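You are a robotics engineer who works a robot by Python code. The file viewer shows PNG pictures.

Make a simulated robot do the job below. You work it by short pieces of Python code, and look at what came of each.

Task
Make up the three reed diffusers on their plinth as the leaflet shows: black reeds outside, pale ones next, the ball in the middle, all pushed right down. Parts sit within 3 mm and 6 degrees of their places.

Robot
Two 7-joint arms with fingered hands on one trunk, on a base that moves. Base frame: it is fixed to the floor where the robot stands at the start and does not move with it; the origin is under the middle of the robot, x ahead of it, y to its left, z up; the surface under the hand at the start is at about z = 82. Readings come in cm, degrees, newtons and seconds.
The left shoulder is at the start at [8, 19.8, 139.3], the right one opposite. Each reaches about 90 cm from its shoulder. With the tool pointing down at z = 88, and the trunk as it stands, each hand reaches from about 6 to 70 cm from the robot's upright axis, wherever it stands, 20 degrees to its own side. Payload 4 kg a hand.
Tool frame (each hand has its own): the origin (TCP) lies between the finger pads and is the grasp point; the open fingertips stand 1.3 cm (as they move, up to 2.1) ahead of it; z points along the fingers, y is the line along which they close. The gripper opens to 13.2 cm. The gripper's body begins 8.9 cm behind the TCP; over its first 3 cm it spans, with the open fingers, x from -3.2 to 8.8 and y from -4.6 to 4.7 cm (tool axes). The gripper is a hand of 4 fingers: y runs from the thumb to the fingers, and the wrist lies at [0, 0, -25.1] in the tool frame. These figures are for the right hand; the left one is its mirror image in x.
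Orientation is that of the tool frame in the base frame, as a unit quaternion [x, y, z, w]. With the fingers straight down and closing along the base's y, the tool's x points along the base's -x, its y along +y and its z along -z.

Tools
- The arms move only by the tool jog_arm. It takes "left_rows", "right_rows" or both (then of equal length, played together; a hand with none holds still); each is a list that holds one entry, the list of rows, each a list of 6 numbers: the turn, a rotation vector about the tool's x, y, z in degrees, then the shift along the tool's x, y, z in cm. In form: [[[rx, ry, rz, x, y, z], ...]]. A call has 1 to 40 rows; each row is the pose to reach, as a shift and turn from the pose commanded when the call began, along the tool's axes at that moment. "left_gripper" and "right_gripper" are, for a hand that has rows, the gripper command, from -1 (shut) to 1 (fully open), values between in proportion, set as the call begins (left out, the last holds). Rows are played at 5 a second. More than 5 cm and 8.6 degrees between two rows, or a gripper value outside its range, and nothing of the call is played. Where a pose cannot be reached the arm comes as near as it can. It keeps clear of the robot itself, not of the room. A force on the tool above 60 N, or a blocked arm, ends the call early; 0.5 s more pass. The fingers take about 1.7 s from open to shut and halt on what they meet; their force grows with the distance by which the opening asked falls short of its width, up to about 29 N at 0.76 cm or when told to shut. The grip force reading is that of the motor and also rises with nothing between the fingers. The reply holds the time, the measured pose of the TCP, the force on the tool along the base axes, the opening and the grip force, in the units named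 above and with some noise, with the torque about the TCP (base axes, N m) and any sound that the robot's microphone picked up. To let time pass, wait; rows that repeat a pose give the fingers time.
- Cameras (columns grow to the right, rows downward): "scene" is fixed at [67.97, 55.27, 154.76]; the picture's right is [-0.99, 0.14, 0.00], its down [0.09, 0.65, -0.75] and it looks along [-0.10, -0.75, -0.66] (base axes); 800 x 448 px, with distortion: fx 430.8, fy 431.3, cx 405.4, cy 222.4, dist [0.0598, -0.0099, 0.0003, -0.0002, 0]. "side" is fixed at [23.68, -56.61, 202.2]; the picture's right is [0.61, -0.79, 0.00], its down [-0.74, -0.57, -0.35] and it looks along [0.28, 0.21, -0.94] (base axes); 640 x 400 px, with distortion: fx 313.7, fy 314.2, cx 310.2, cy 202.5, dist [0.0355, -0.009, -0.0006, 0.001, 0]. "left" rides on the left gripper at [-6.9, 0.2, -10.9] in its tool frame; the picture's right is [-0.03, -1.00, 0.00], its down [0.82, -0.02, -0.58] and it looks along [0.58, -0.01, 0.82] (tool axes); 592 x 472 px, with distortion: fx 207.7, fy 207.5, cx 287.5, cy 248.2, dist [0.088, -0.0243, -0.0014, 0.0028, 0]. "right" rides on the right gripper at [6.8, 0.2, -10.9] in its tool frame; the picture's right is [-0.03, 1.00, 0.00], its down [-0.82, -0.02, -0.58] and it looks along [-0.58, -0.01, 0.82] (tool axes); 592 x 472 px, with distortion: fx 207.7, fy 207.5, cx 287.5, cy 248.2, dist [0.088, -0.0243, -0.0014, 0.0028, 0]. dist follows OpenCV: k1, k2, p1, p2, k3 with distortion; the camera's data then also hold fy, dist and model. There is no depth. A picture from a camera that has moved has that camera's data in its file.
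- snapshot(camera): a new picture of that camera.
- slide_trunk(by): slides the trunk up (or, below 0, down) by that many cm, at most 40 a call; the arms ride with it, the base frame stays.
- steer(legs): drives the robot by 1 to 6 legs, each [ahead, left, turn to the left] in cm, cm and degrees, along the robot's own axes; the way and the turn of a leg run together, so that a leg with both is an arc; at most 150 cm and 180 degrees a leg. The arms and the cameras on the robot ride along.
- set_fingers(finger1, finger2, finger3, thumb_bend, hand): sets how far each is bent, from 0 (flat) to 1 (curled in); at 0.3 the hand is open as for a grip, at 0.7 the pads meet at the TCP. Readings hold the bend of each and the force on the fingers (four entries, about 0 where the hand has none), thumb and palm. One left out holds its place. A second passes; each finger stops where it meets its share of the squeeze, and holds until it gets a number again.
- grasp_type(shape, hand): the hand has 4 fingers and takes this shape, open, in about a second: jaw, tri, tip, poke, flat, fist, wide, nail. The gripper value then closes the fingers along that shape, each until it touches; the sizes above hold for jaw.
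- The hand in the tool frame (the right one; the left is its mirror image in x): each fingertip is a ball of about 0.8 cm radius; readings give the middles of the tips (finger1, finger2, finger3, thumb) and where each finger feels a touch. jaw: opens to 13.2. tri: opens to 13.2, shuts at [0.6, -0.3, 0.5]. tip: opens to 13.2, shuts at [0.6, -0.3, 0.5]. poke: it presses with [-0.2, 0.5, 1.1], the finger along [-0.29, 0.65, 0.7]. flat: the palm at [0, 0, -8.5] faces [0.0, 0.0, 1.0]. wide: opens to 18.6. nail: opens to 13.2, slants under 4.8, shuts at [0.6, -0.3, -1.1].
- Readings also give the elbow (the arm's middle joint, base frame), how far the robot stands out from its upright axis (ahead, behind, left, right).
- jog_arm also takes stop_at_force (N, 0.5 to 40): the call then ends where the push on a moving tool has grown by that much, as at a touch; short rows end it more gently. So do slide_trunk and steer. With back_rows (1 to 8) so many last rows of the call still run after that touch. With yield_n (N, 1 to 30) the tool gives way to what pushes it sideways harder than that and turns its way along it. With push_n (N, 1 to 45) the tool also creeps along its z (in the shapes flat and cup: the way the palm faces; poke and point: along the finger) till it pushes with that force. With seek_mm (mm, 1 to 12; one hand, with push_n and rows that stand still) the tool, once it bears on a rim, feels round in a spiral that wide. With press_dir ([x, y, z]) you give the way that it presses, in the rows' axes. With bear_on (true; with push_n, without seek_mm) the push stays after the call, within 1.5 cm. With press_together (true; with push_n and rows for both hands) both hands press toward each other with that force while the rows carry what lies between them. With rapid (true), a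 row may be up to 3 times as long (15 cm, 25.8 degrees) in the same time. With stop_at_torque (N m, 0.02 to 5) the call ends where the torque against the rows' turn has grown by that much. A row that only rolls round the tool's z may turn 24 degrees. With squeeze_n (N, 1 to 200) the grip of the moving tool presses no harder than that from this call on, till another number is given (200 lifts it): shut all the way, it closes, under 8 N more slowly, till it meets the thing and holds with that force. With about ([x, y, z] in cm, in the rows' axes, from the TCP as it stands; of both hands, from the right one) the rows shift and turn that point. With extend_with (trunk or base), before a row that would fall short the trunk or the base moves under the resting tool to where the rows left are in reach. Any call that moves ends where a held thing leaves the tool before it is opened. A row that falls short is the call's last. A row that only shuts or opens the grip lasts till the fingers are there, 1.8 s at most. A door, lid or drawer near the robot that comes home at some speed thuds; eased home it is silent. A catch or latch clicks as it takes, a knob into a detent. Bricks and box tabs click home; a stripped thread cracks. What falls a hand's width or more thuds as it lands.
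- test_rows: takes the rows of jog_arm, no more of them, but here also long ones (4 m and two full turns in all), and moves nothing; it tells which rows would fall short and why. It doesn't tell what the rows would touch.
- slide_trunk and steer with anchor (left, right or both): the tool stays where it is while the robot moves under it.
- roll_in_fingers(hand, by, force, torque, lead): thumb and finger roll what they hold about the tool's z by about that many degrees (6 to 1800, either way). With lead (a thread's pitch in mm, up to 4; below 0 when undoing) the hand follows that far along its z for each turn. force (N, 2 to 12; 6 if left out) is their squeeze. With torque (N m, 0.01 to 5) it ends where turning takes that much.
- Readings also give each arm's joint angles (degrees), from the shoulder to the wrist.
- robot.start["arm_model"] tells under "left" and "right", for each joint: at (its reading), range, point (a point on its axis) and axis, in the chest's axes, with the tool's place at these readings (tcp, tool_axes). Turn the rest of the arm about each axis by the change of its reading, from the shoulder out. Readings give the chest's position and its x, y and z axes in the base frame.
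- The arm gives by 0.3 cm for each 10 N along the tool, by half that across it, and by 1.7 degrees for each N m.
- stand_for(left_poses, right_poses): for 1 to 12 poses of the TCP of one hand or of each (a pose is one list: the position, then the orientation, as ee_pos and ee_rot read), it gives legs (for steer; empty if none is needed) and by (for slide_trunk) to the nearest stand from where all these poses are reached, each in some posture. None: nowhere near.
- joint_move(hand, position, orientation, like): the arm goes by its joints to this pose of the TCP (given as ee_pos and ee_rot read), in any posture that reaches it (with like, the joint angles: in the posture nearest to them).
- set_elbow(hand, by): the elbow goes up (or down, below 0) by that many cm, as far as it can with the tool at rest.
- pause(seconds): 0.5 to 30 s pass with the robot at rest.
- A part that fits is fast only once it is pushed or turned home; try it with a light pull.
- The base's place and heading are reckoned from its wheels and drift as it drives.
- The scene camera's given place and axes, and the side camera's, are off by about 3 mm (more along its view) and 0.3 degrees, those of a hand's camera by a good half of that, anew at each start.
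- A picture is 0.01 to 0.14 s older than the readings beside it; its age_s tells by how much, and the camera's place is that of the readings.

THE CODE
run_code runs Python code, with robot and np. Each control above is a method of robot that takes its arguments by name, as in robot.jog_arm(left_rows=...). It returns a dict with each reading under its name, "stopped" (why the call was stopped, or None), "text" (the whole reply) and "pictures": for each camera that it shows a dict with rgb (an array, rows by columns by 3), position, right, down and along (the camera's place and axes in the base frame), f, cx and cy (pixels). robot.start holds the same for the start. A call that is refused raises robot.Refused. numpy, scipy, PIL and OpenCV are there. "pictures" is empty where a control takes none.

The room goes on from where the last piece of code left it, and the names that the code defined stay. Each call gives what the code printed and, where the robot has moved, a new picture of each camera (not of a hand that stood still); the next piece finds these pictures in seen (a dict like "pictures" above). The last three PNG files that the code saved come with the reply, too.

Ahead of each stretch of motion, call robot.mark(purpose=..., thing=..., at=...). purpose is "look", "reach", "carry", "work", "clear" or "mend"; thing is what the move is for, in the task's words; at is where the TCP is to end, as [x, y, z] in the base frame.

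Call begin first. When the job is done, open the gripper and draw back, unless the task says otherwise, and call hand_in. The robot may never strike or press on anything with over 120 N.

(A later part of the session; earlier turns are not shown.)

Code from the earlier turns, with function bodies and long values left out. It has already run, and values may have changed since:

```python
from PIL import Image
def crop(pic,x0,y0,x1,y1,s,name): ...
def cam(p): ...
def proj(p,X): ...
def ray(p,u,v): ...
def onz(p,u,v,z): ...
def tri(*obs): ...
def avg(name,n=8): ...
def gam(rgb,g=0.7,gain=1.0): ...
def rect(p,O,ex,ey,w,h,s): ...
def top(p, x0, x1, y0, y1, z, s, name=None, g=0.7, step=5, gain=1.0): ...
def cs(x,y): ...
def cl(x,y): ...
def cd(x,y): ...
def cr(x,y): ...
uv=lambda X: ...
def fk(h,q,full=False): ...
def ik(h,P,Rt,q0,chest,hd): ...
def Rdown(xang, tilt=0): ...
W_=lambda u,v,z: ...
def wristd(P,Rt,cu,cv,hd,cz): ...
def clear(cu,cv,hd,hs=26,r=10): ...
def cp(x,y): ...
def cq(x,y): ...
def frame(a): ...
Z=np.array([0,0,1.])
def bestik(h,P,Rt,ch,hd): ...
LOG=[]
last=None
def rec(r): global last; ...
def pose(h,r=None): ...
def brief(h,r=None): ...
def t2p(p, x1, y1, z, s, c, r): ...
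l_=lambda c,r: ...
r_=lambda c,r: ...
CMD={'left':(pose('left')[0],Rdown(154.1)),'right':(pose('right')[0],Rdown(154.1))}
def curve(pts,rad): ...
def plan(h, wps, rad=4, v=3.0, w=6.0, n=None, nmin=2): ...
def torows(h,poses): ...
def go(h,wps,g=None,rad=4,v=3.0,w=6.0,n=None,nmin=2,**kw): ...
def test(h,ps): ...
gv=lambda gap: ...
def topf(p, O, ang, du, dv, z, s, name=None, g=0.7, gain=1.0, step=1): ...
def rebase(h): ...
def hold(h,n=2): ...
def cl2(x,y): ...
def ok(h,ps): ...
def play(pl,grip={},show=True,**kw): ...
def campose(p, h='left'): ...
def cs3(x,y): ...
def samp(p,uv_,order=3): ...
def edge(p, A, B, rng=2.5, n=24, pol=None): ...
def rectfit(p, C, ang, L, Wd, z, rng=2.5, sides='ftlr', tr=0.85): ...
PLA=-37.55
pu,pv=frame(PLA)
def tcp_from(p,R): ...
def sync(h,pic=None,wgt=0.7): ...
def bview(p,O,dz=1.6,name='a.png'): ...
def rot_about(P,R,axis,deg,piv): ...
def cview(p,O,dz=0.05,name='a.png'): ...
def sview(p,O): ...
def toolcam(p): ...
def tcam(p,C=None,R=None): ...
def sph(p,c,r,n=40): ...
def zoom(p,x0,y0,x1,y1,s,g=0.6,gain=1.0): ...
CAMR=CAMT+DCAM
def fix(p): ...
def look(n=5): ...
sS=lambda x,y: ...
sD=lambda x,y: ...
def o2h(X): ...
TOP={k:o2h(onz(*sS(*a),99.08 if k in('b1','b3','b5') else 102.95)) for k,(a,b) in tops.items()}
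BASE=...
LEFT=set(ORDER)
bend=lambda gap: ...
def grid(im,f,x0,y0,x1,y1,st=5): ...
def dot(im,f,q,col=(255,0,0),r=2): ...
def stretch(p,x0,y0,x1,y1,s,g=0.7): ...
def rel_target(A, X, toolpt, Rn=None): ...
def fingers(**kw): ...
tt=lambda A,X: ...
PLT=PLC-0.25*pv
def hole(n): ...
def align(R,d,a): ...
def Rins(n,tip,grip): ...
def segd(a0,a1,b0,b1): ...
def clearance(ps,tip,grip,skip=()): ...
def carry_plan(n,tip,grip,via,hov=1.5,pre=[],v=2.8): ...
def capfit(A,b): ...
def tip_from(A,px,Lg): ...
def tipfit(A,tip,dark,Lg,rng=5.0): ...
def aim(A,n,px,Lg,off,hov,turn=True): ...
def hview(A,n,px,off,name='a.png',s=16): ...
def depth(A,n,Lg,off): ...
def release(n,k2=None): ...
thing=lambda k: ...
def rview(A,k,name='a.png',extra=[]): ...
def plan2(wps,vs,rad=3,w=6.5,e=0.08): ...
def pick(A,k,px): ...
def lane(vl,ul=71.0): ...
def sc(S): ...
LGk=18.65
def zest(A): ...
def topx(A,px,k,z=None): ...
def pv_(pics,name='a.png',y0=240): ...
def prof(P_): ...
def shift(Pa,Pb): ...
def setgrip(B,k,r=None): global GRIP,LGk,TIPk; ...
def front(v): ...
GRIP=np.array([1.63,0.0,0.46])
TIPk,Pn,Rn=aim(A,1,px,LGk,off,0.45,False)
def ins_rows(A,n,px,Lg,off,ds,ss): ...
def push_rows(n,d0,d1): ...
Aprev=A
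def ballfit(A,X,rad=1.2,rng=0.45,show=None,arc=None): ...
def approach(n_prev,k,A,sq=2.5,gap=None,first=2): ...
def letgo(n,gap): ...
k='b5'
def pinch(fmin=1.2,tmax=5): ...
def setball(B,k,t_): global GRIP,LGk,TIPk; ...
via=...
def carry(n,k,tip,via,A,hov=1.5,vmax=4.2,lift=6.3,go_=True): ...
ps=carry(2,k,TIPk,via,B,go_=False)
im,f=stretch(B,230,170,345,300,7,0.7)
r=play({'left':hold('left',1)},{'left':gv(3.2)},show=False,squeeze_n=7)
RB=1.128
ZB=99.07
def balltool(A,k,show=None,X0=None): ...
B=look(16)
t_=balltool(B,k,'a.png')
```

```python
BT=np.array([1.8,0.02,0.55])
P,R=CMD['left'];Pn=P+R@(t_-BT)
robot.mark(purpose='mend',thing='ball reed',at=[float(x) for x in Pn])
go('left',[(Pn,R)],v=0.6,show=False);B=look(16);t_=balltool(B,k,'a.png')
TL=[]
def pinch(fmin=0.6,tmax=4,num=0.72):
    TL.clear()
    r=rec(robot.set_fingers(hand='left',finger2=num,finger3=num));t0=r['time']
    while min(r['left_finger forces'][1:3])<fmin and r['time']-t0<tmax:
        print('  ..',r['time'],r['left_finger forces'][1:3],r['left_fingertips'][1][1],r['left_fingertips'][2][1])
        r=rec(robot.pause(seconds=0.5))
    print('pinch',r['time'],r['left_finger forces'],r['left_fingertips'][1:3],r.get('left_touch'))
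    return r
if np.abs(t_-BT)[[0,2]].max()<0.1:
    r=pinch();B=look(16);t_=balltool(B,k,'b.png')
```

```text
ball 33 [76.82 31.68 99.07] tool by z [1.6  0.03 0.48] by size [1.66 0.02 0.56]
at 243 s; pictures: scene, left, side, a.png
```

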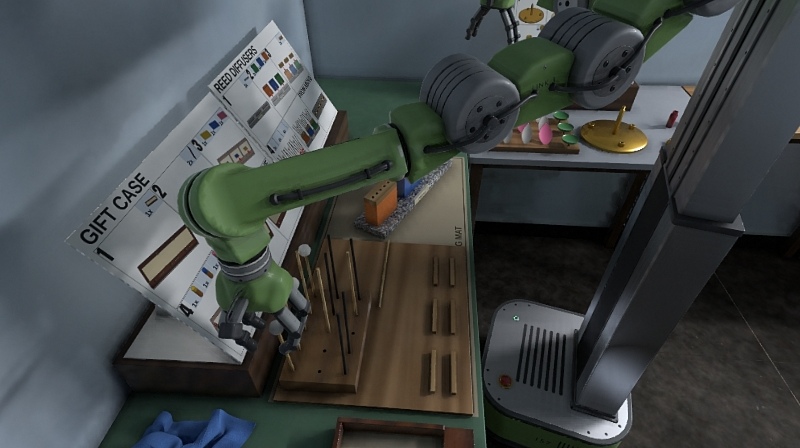

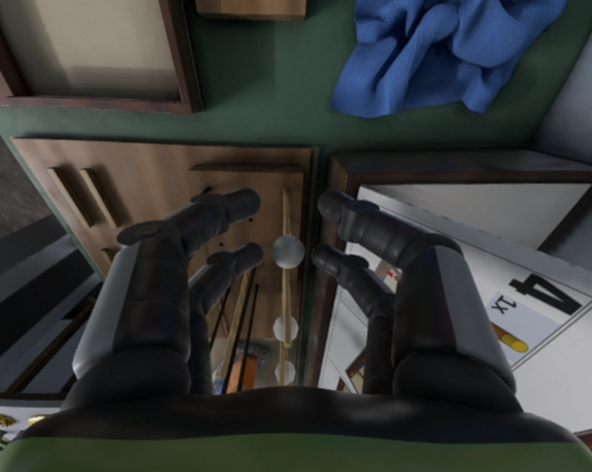

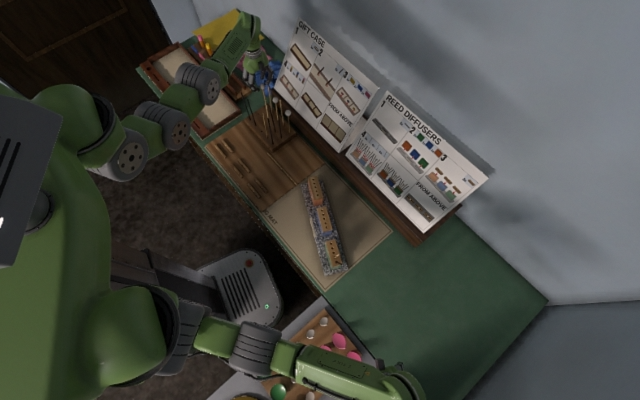

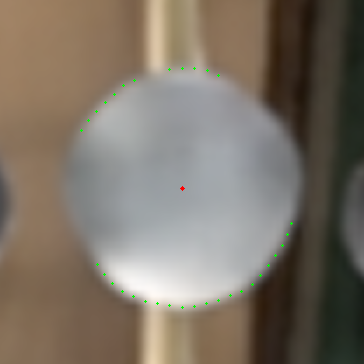

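```python
P,R=CMD['left'];Pn=P+R@((t_-BT)*[1.0,1,1])
go('left',[(Pn,R)],v=0.6,show=False,nmin=1);B=look(16);t_=balltool(B,k,'a.png')
if np.abs(t_-BT)[[0,2]].max()<0.1:
    r=pinch();B=look(16);t_=balltool(B,k,'b.png')
```

```text
ball 36 [76.84 31.71 99.03] tool by z [1.77 0.04 0.59] by size [1.82 0.04 0.64]
pinch 245.1 [0.0, 1.3, 1.4, 0.1, 0.0, 0.0] [[1.83, 1.81, 0.62], [1.85, -1.82, 0.57]] [None, [1.94, 1.08, 0.86], [1.78, -1.05, 0.77], None]
ball 31 [76.85 31.71 99.05] tool by z [1.77 0.02 0.58] by size [1.79 0.02 0.61]
at 245 s; pictures: scene, side, a.png, b.png
```

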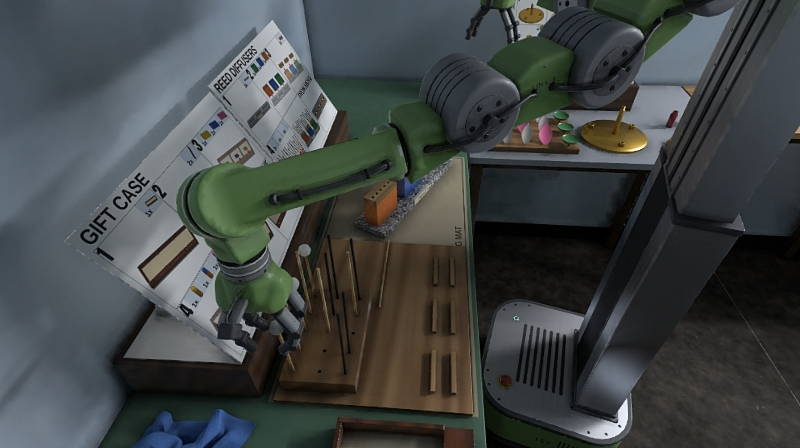

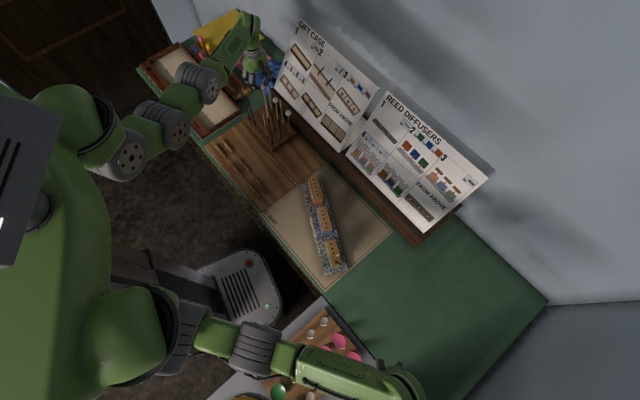

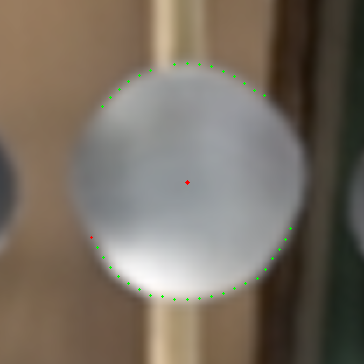

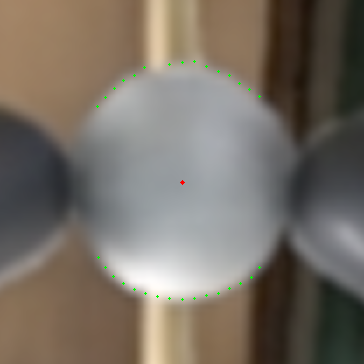

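```python
print(zest(B),B['tcp'],pose('left')[0])
RB=1.15;ZB=98.9
t_=balltool(B,k)
P,R=CMD['left'];Pn=P+R@np.array([0.1,0,0.28])
robot.mark(purpose='mend',thing='ball reed',at=[float(x) for x in Pn])
r=play({'left':[(P,R),(0.5*(P+Pn),R),(Pn,R)]},{'left':gv(2.8)},show=False);print(r['left_finger_gap'],r['left_finger forces'])
B=look(16);t_=balltool(B,k,'a.png');print(zest(B))
```

```text
99.65085329448355 [82.26 16.2  99.64] [82.31 16.12 99.66]
ball 31 [76.85 31.56 98.85] tool by z [1.89 0.02 0.75] by size [1.96 0.02 0.83]
2.48 [0.0, 0.2, 0.3, 0.0, 0.0, 0.1]
ball 32 [76.88 31.43 98.95] tool by z [1.91 0.03 0.56] by size [1.92 0.03 0.57]
99.45527682597194
at 246 s; pictures: scene, left, side, a.png
```

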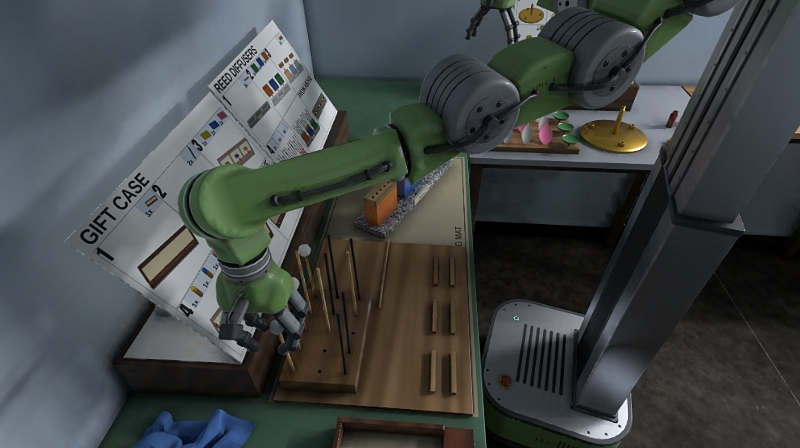

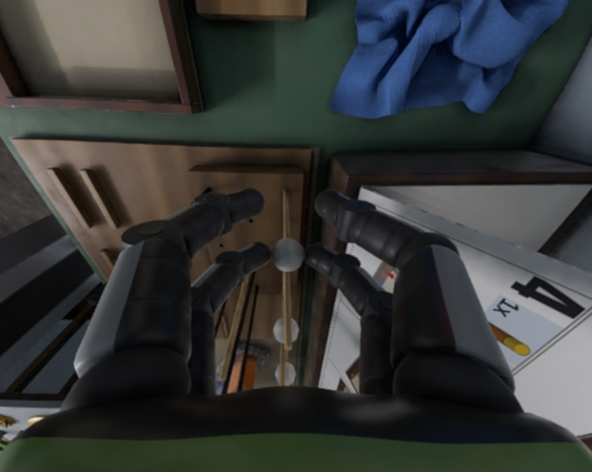

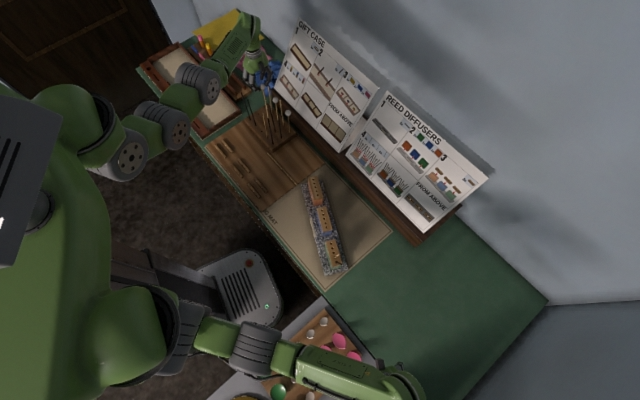

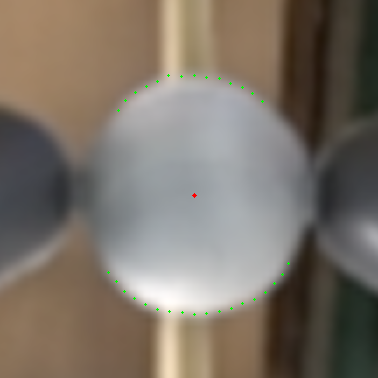

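```python
r=pinch();B=look(16);t_=balltool(B,k,'b.png');print(r['left_fingertips'])
```

```text
pinch 247.0 [0.0, 2.1, 2.1, 0.0, 0.0, 0.1] [[1.83, 1.82, 0.65], [1.8, -1.73, 0.58]] [None, [1.97, 1.05, 0.54], [1.82, -1.13, 0.55], None]
ball 32 [76.87 31.43 98.95] tool by z [1.91 0.04 0.56] by size [1.92 0.04 0.57]
[[-1.78, 2.15, 0.55], [1.83, 1.82, 0.65], [1.8, -1.73, 0.58], [-1.94, -2.19, 0.49]]
at 247 s; pictures: scene, left, side, b.png
```

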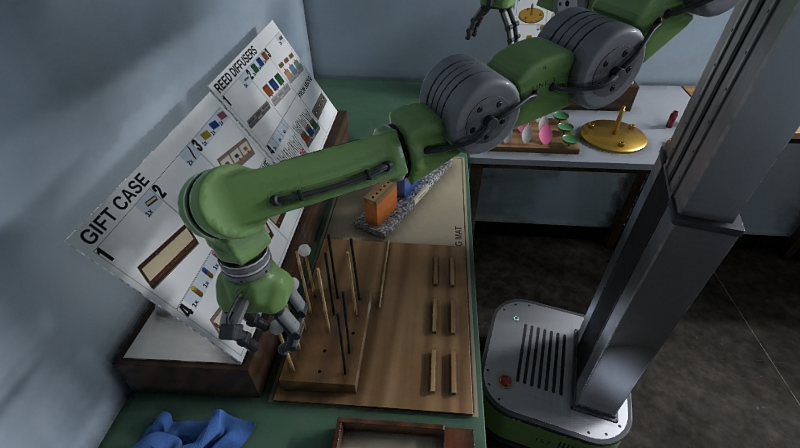

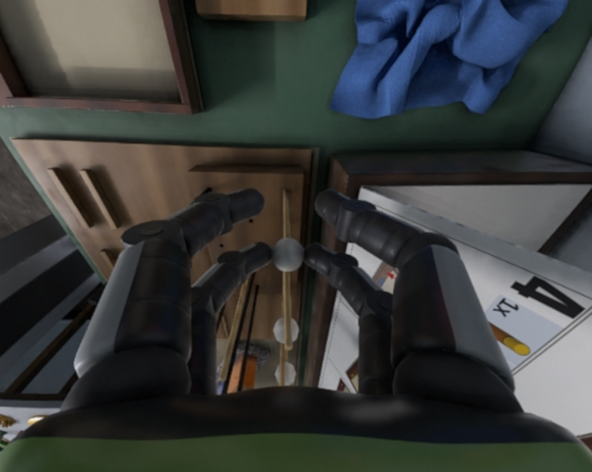

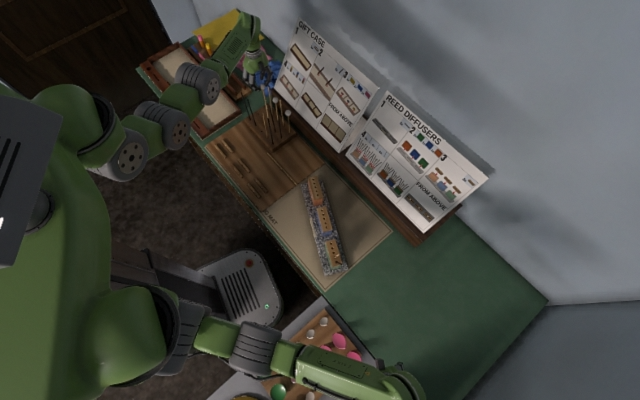

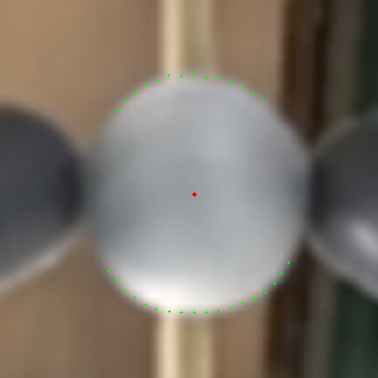

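```python
def balldir(A,X0=np.array([1.85,0.03,0.56])):
    p=tcam(A,CAMR);C,w,al,ni=ballfit(p,X0,1.15);return np.round(C+w*(0.56-C[2])/w[2],3),np.round(C+w*1.15/np.sin(al),3),ni
print(balldir(B))
setball(B,k,t_)
ax=(TOP[k]-BASE[k])/np.linalg.norm(TOP[k]-BASE[k]);P,R=CMD['left']
robot.mark(purpose='carry',thing='ball reed',at=[float(x) for x in hole(2)[0]+18*Z])
r=go('left',[(P+1.6*ax,R)],v=0.4,show=False);print(r['time'],r['left_finger forces'],r.get('left_touch'))
B1=look(16);print(balldir(B1))
```

```text
(array([1.91, 0.04, 0.56]), array([1.92, 0.04, 0.58]), 32)
grip [1.91 0.04 0.57] tip [ 2.29  0.08 16.56]
248.5 [0.0, 2.1, 2.1, 0.0, 0.0, 0.0] [None, [1.87, 1.08, 0.47], [1.74, -1.12, 0.58], None]
(array([1.9 , 0.04, 0.56]), array([1.92, 0.04, 0.59]), 34)
at 249 s; pictures: scene, left, side
```

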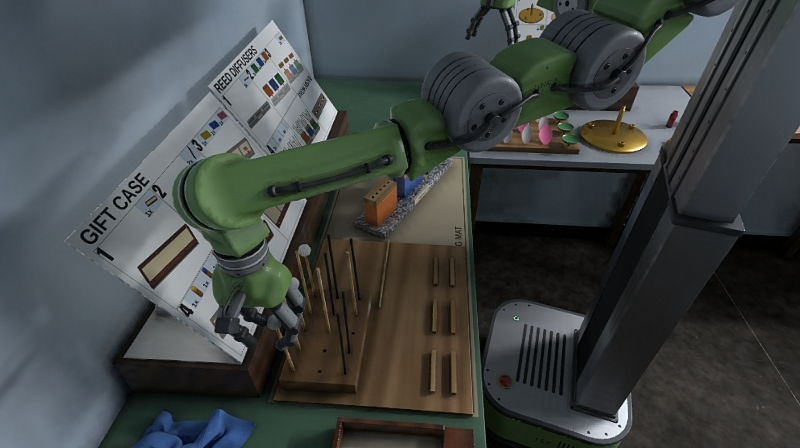

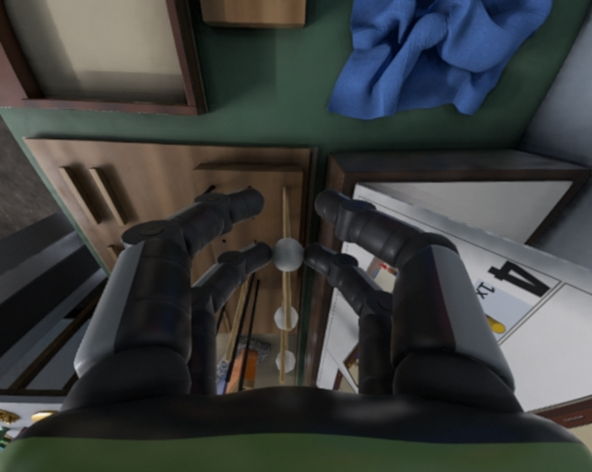

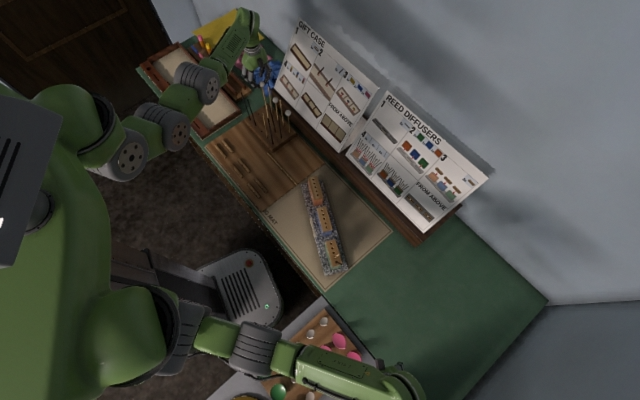

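```python
LGk=16.03
r=carry(2,k,TIPk,via,B1,hov=1.3,lift=4.7)
def tipview(A,n,px,off):
    hview(A,n,px,off,s=14)
    q=np.array(px);x0,y0=round(q[0]-12),round(q[1]-14)
    im,f=stretch(A,x0,y0,x0+24,y0+30,26,1.0);grid(im,f,x0,y0,x0+24,y0+30,2);Image.fromarray(im).save('c.png')
if r is not None:
    print(r['left_finger forces'],r.get('left_touch'))
    A=look(16);print(balldir(A));off=capfit(A,0);px=proj(tcam(A,CAMR),TIPk);print(px)
    tipview(A,2,px,off)
```

```text
33 {'caps': 1.3, 1: 1.36, 'b4': 2.35, 'm3': 2.47}
left t 256.4 stop None P [ 48.45 -47.3  109.62] xang -127.4 z [0.0135, 0.0223, -0.9997] F [0.1, -0.2, 0.5] gap 2.91 grip 2.1 q [-36.6, 17.6, 59.2, 34.9, 119.7, 146.6, -34.4]
   err [ 0.28 -0.1   0.01] [0.31 0.17 0.17]
    ['left_touch: [-, [1.81, 1.1, 0.49], [1.87, -1.11, 0.67], -]']
[0.0, 2.0, 2.0, 0.1, 0.1, 0.1] [None, [1.81, 1.1, 0.49], [1.87, -1.11, 0.67], None]
(array([1.88, 0.04, 0.56]), array([1.92, 0.04, 0.61]), 18)
cap du,dv 0.14 -0.13 width [3.65 3.58 3.64] mid [-0.03  0.02  0.01] far [-4.45 -4.45 -4.45 -4.73 -4.81 -4.81]
[287.   183.07]
at 256 s; pictures: scene, left, side, a.png, c.png
```

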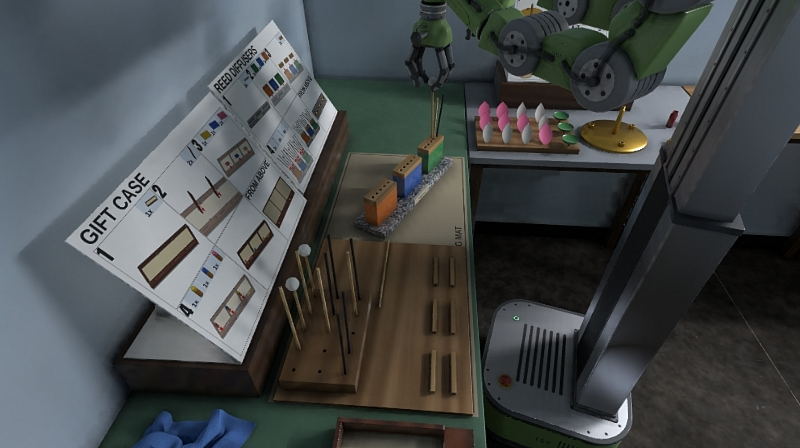

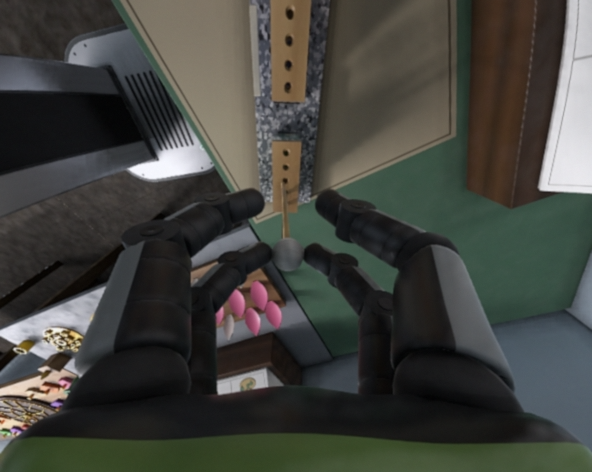

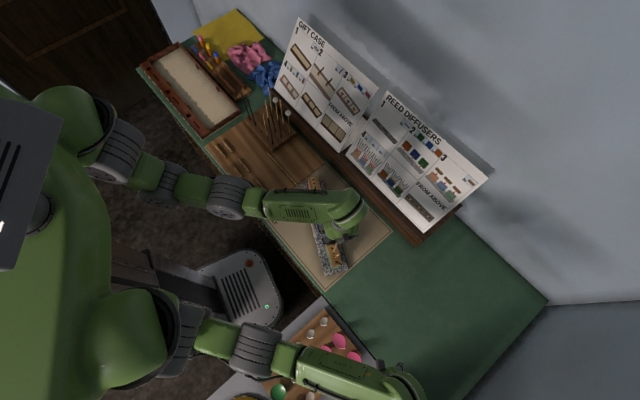

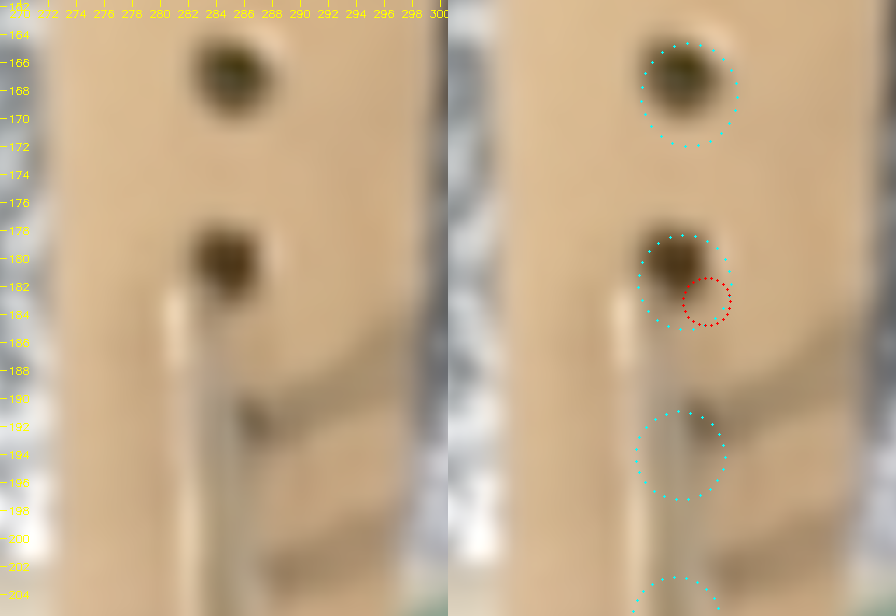

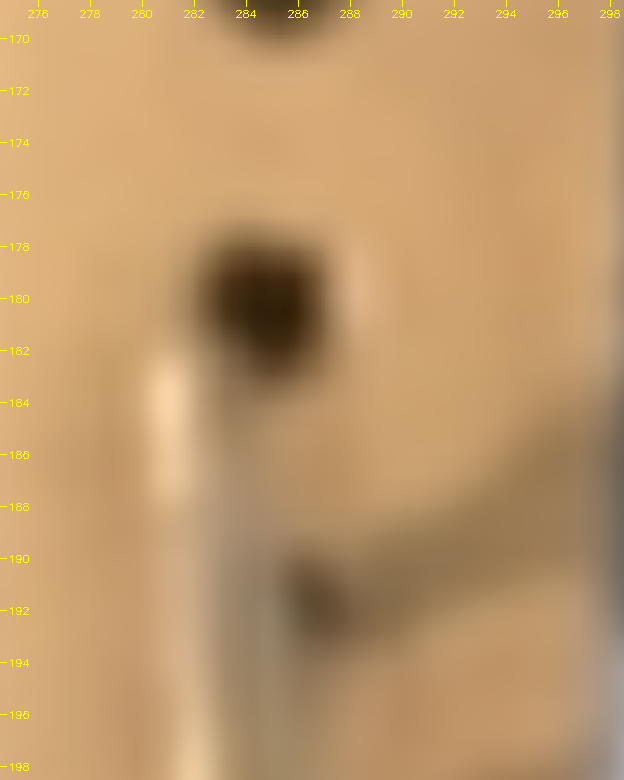

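```python
def holefit(A,ns,off0=np.zeros(3)):
    img=np.asarray(A['rgb'],float)[...,0];out=[]
    for j in ns:
        H,a=hole(j);H=H-0.2*a;q=proj(A,H+off0);rp=0.55*207/np.linalg.norm(H-A['position'])
        for it in range(5):
            ys,xs=np.mgrid[int(q[1])-8:int(q[1])+10,int(q[0])-8:int(q[0])+10];rr=np.hypot(xs-q[0],ys-q[1]);sub=img[ys,xs]
            bg=np.median(sub[(rr>rp)&(rr<rp+2)]);w=np.clip(0.8*bg-sub,0,None)*(rr<rp+0.5);q=np.array([(w*xs).sum(),(w*ys).sum()])/w.sum()
        d=onz(A,q[0],q[1],H[2])-H;out.append([d@pu,d@pv])
    out=np.array(out);print('holes',ns,np.round(out,2).tolist());return out
def capoff(A,n,ns=None):
    o=capfit(A,n//5);ns=list(range(n+1,5*(n//5)+5)) if ns is None else ns
    if not ns: return o
    h=holefit(A,ns,o).mean(0);o2=(0.5*(o@pu)+0.5*(h[0]+0.06))*pu+(0.25*(o@pv)+0.75*h[1])*pv;print('off %.2f %.2f'%(o2@pu,o2@pv));return o2
holefit(A,[2,3,4],off);capoff(Aprev,1)
off=capoff(A,2);px=np.array([282.3,183.4])
TIPk,Pn,Rn=aim(A,2,px,LGk,off,0.45,True)
r=go('left',[(Pn,Rn)],v=0.6,show=False);print(r['left_finger forces'],r.get('left_touch'))
A=look(16);off=capoff(A,2);aim(A,2,px,LGk,off,0.2,False);tipview(A,2,px,off)
```

```text
holes [2, 3, 4] [[0.03, -0.04], [0.05, -0.0], [0.03, -0.01]]
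cap du,dv 0.05 -0.09 width [3.66 3.62 3.65] mid [-0.04 -0.    0.02] far [-4.68 -4.77 -4.74 -4.48 -4.5  -4.5 ]
holes [2, 3, 4] [[-0.03, -0.03], [-0.02, -0.07], [-0.03, -0.06]]
off 0.04 -0.06
cap du,dv 0.14 -0.13 width [3.65 3.58 3.64] mid [-0.03  0.02  0.01] far [-4.45 -4.45 -4.45 -4.73 -4.81 -4.81]
holes [3, 4] [[0.05, -0.0], [0.03, -0.01]]
off 0.12 -0.04
tip tool [ 2.35  0.7  16.58] height 1.21 lateral u -0.38 t 0.03 tilt err u -2.4 t -0.3
[0.0, 2.0, 2.0, 0.0, 0.0, 0.0] [None, [1.92, 1.09, 0.53], [1.74, -1.24, 0.62], None]
cap du,dv 0.04 -0.21 width [3.71 3.67 3.78] mid [-0.    0.06 -0.06] far [-4.49 -4.51 -4.49 -4.71 -4.81 -4.81]
holes [3, 4] [[-0.02, -0.14], [-0.03, -0.15]]
off 0.04 -0.16
tip tool [ 2.35  0.7  16.58] height 0.56 lateral u -0.07 t 0.12 tilt err u 0.0 t 0.1
at 257 s; pictures: scene, left, side, a.png, c.png
```

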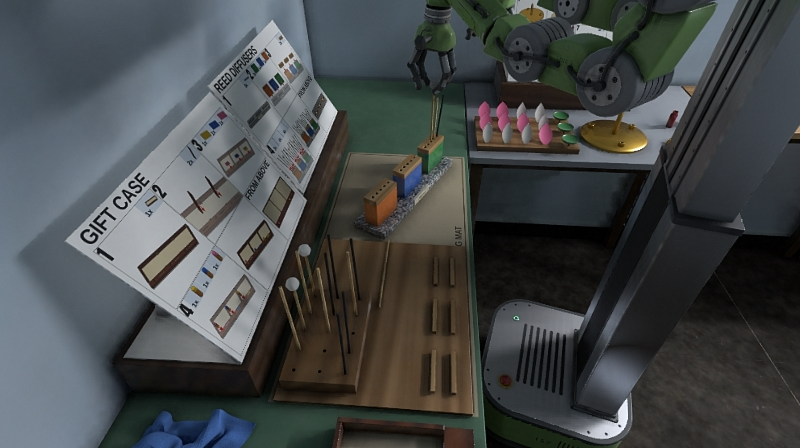

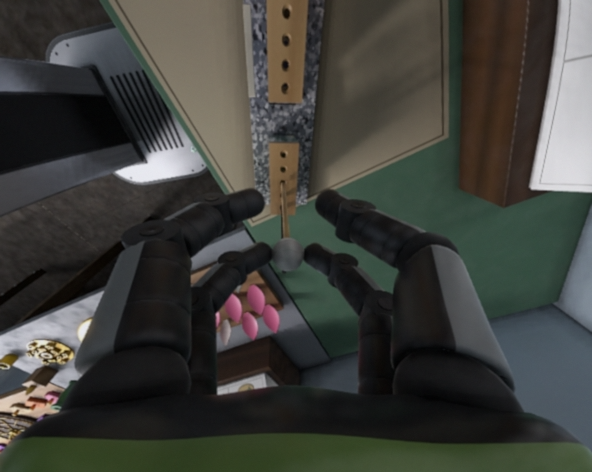

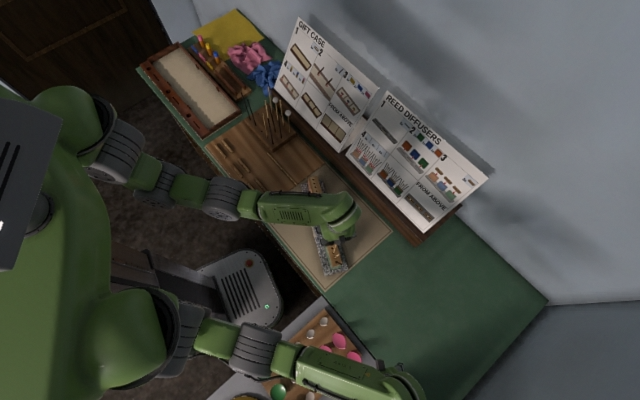

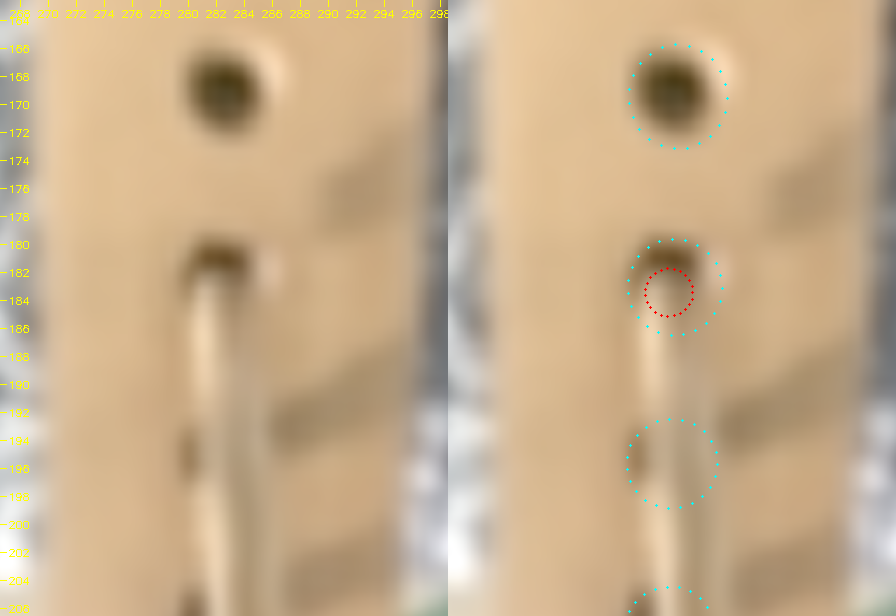

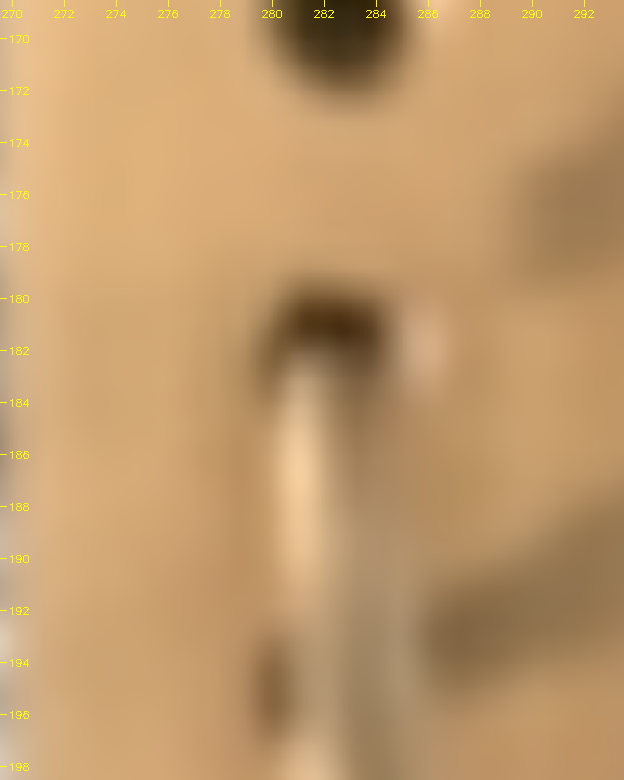

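```python
px=np.array([282.3,183.8])
H,a=hole(2)
ps=ins_rows(A,2,px,LGk,off,[-0.3,-0.05,0.2,0.5,0.9,1.5],[0,0,0.15,0.5,0.85,1])
robot.mark(purpose='work',thing='ball reed',at=[float(x) for x in ps[-1][0]-6.85*a])
r=play({'left':ps},show=False);print(r['stopped'],r['left_finger forces'],r.get('left_touch'))
Aprev=A;A=look(12);off=capoff(A,2);d_=depth(A,2,LGk,off);print(balldir(A))
hview(A,2,px,off,s=14)
```

```text
None [0.0, 2.0, 1.9, 0.0, 0.1, 0.0] [None, [1.9, 1.12, 0.47], [1.79, -1.08, 0.52], None]
cap du,dv -0.09 -0.06 width [3.6  3.91 3.93] mid [0.15 0.01 0.01] far [-4.52 -4.55 -4.57 -4.63 -4.76 -4.8 ]
holes [3, 4] [[0.03, -0.04], [0.01, -0.06]]
off -0.01 -0.05
depth 1.65 grip lateral u 0.31 t -0.08
(array([ 1.87, -0.02,  0.56]), array([ 1.85, -0.02,  0.53]), 20)
at 259 s; pictures: scene, left, side, a.png
```

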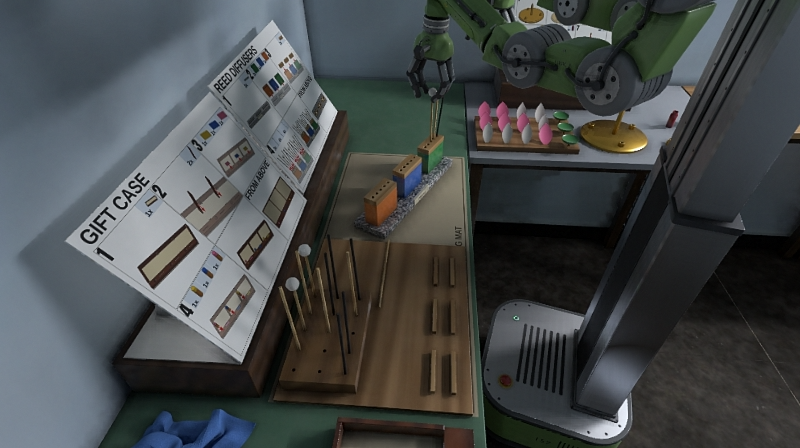

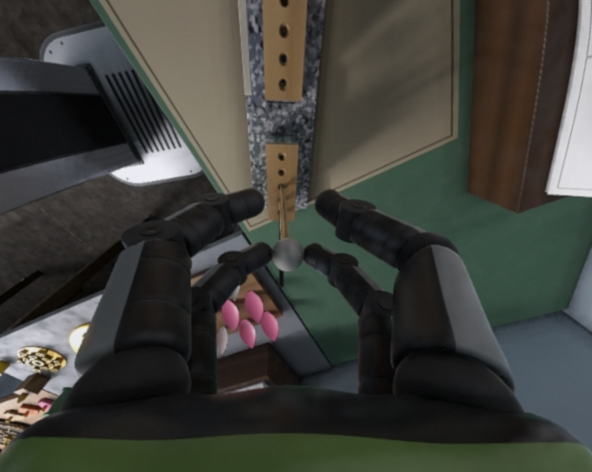

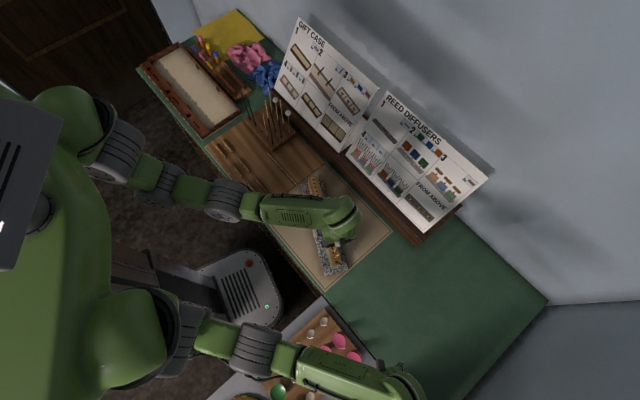

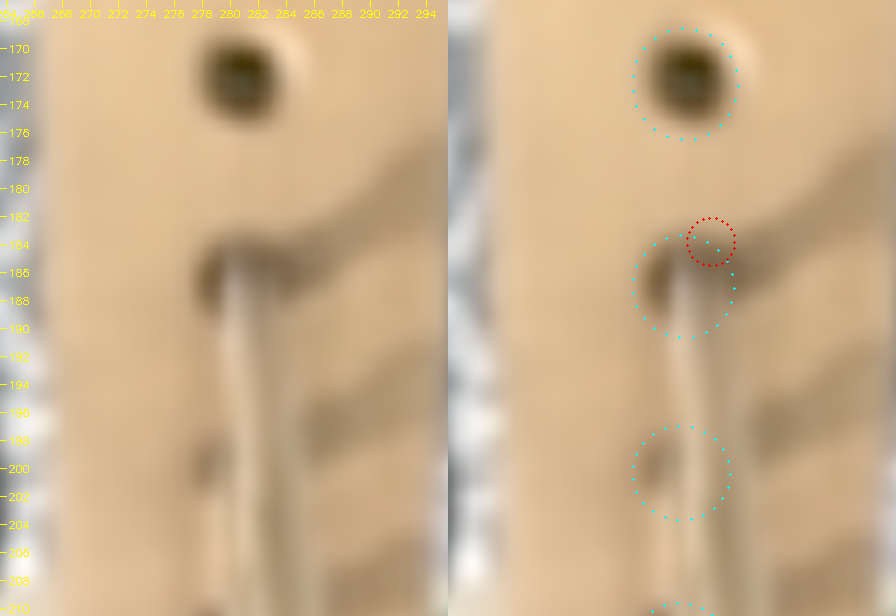

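```python
def push_to(A,n,Lg,off,d1):
    H,a=hole(n);G=A['tcp']+A['R']@GRIP;G=G+(zest(A)-A['tcp'][2])*Z;D=H+off+(Lg-d1)*a-G;ax=(D@a)*a;lat=D-ax;P,R=CMD['left']
    fr=[0.05,0.14,0.27,0.41,0.55,0.68,0.79,0.875,0.935,0.975,1.0]
    return [(P+ax*f_+lat*min(1,f_*4),R) for f_ in fr]
ps=push_to(A,2,LGk,off,8.4)
r=play({'left':ps},show=False,stop_at_force=3);print(r['stopped'],r['left_finger forces'],r.get('left_touch'),r['left_wrist_force'])
Aprev=A;A=look(12);off2=capoff(A,2);depth(A,2,LGk,off2);print(balldir(A),zest(A),A['tcp'][2])
```

```text
None [0.0, 2.0, 2.2, 0.0, 0.0, 0.0] [None, [1.92, 1.11, 0.41], [1.8, -1.15, 0.55], None] [0.6, 0.5, 1.1]
cap du,dv 0.17 0.46 width [3.68 3.67 3.77] mid [-0.    0.01 -0.04] far [-4.43 -4.43 -4.43 -4.44 -4.69 -4.77]
holes [3, 4] [[0.12, -0.26], [0.11, -0.23]]
off 0.17 -0.07
depth 8.19 grip lateral u -0.23 t -0.12
(array([ 1.89, -0.  ,  0.56]), array([ 1.93, -0.  ,  0.61]), 32) 100.13053624139324 100.1610724827865
at 262 s; pictures: scene, left, side
```

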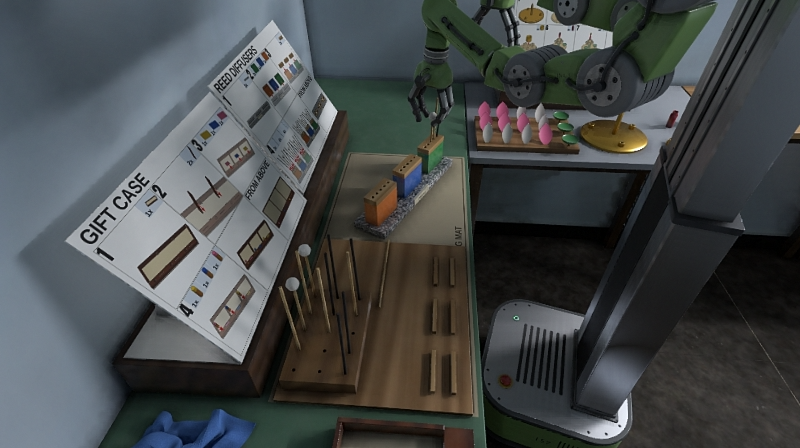

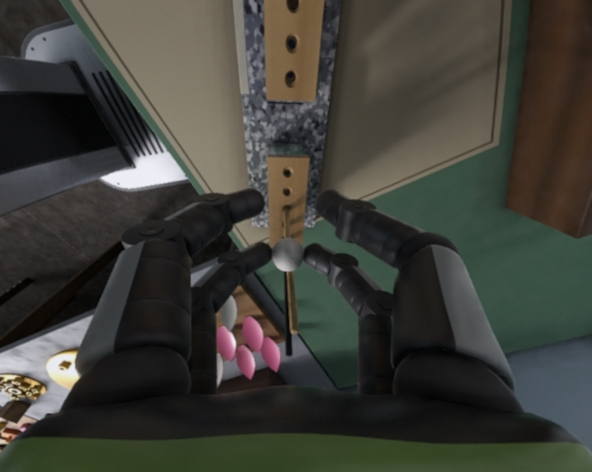

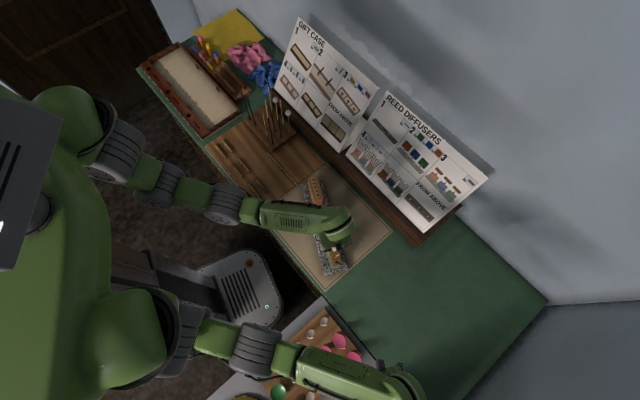

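```python
P,R=CMD['left'];Pn=P-0.25*Z+0.17*pu+0.03*pv
r=play({'left':[(0.5*(P+Pn),R),(Pn,R)]},show=False,stop_at_force=3);print(r['stopped'],r['left_finger forces'],r.get('left_touch'),r['left_wrist_force'])
A=look(12);off2=holefit(A,[3,4]).mean(0);off2=(off2[0]+0.05)*pu+off2[1]*pv;depth(A,2,LGk,off2);print(balldir(A),zest(A),A['tcp'][2])
```

```text
['stopped in row 2 (left hand): the held thing left the tool; the commanded pose is now the measured one']
stopped in row 2 (left hand): the held thing left the tool; the commanded pose is now the measured one [0.0, 0.1, 0.1, 0.0, 0.0, 0.1] None [-0.3, -0.6, 0.3]
holes [3, 4] [[0.09, -0.16], [0.08, -0.13]]
depth 8.59 grip lateral u -0.17 t 0.04
(array([3.06, 0.01, 0.56]), array([ 1.97,  0.04, -0.71]), 43) 99.81945818355929 99.76891636711858
at 263 s; pictures: scene, side
```

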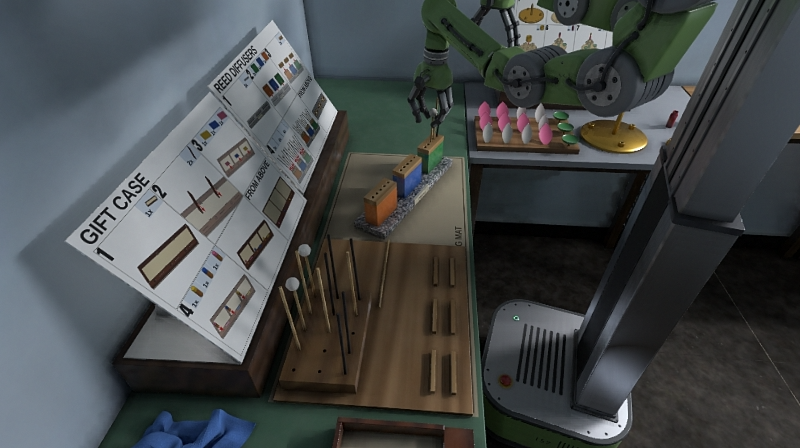

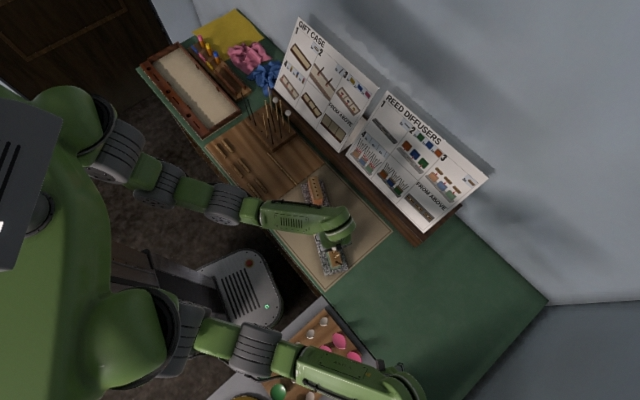

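```python
print(last['left_fingertips'])
letgo(2,3.4);Ar=look(16)
print(balldir(Ar,np.array([1.9,0.04,0.25])),zest(Ar))
C,w,al,ni=ballfit(Ar,hole(2)[0]+7.7*Z,1.15,show='a.png');X=C+w*1.15/np.sin(al);e=X-hole(2)[0]-off2;print(ni,e@pu,e@pv,e[2])
```

```text
[[-1.78, 2.15, 0.55], [1.8, 1.41, 0.53], [1.81, -1.37, 0.41], [-1.94, -2.19, 0.49]]
let go 264.8 3.41 [0.0, 0.0, 0.1, 0.0, 0.0, 0.0] None
(array([1.7 , 0.14, 0.56]), array([2.01, 0.14, 0.97]), 34) 100.37635141680644
34 -0.34151894078064776 -0.016722646418291714 7.647386996110811
at 265 s; pictures: scene, left, side, a.png
```

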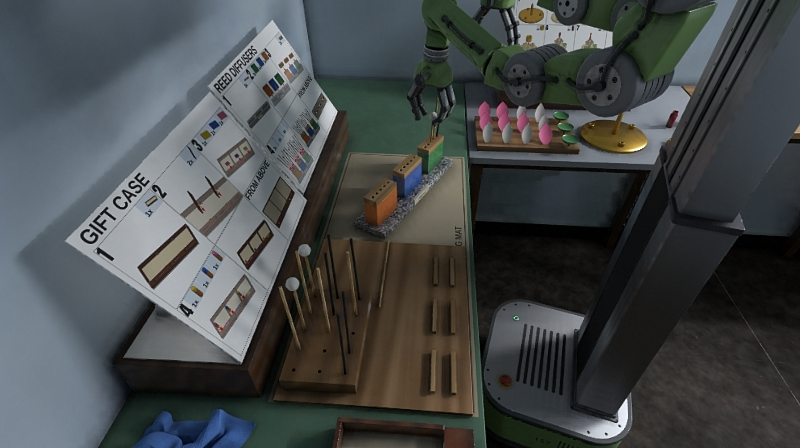

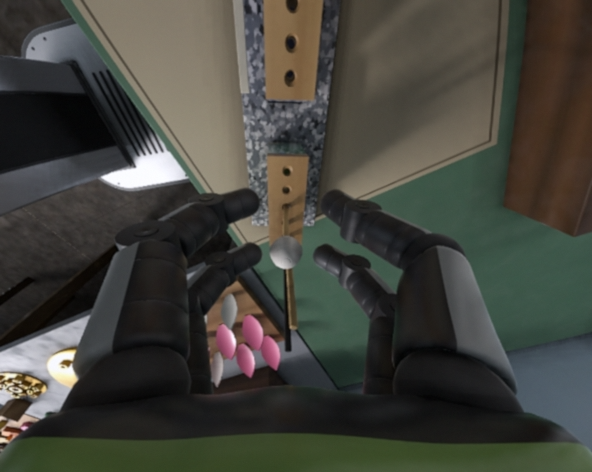

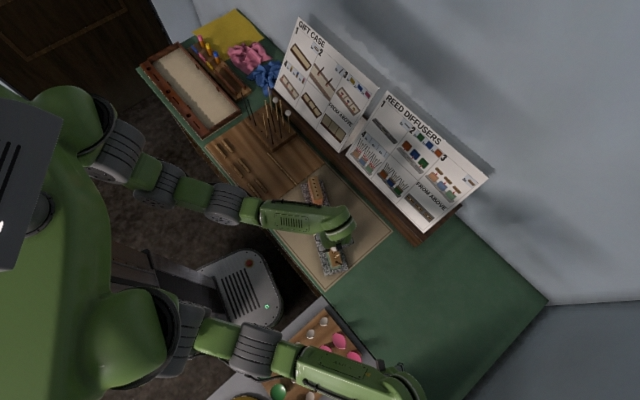

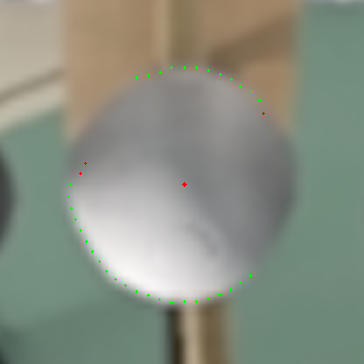

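```python
h=holefit(Ar,[3,4]).mean(0);o=capfit(Ar,0);off3=(0.5*(h[0]+0.05)+0.5*(o@pu))*pu+h[1]*pv
e=X-hole(2)[0]-off3;print('ball',e@pu,e@pv,e[2])
im,f=stretch(Ar,262,150,312,360,5,0.7);grid(im,f,262,150,312,360,10)
for j in (0,1,2):
    H,a=hole(j)
    for s_ in (0,[11.5,11.65,7.65][j]): dot(im,f,proj(Ar,H+off3+a*s_))
im2,f=stretch(Ar,276,318,306,360,25,0.7);grid(im2,f,276,318,306,360,2)
for j in (0,1):
    H,a=hole(j);q=proj(Ar,H+off3+a*[11.5,11.65][j]);dot(im2,f,q);print(q)
Image.fromarray(np.hstack([im,im2])).save('a.png')
```

```text
holes [3, 4] [[-0.01, -0.07], [-0.0, -0.07]]
cap du,dv 0.06 0.31 width [3.65 3.62 3.77] mid [ 0.    0.01 -0.04] far [-4.63 -4.61 -4.43 -4.61 -4.44 -4.59]
ball -0.25490253158311466 -0.09106836478069294 7.647386996110811
[289.11 350.92]
[290.98 328.45]
at 265 s; pictures: a.png
```

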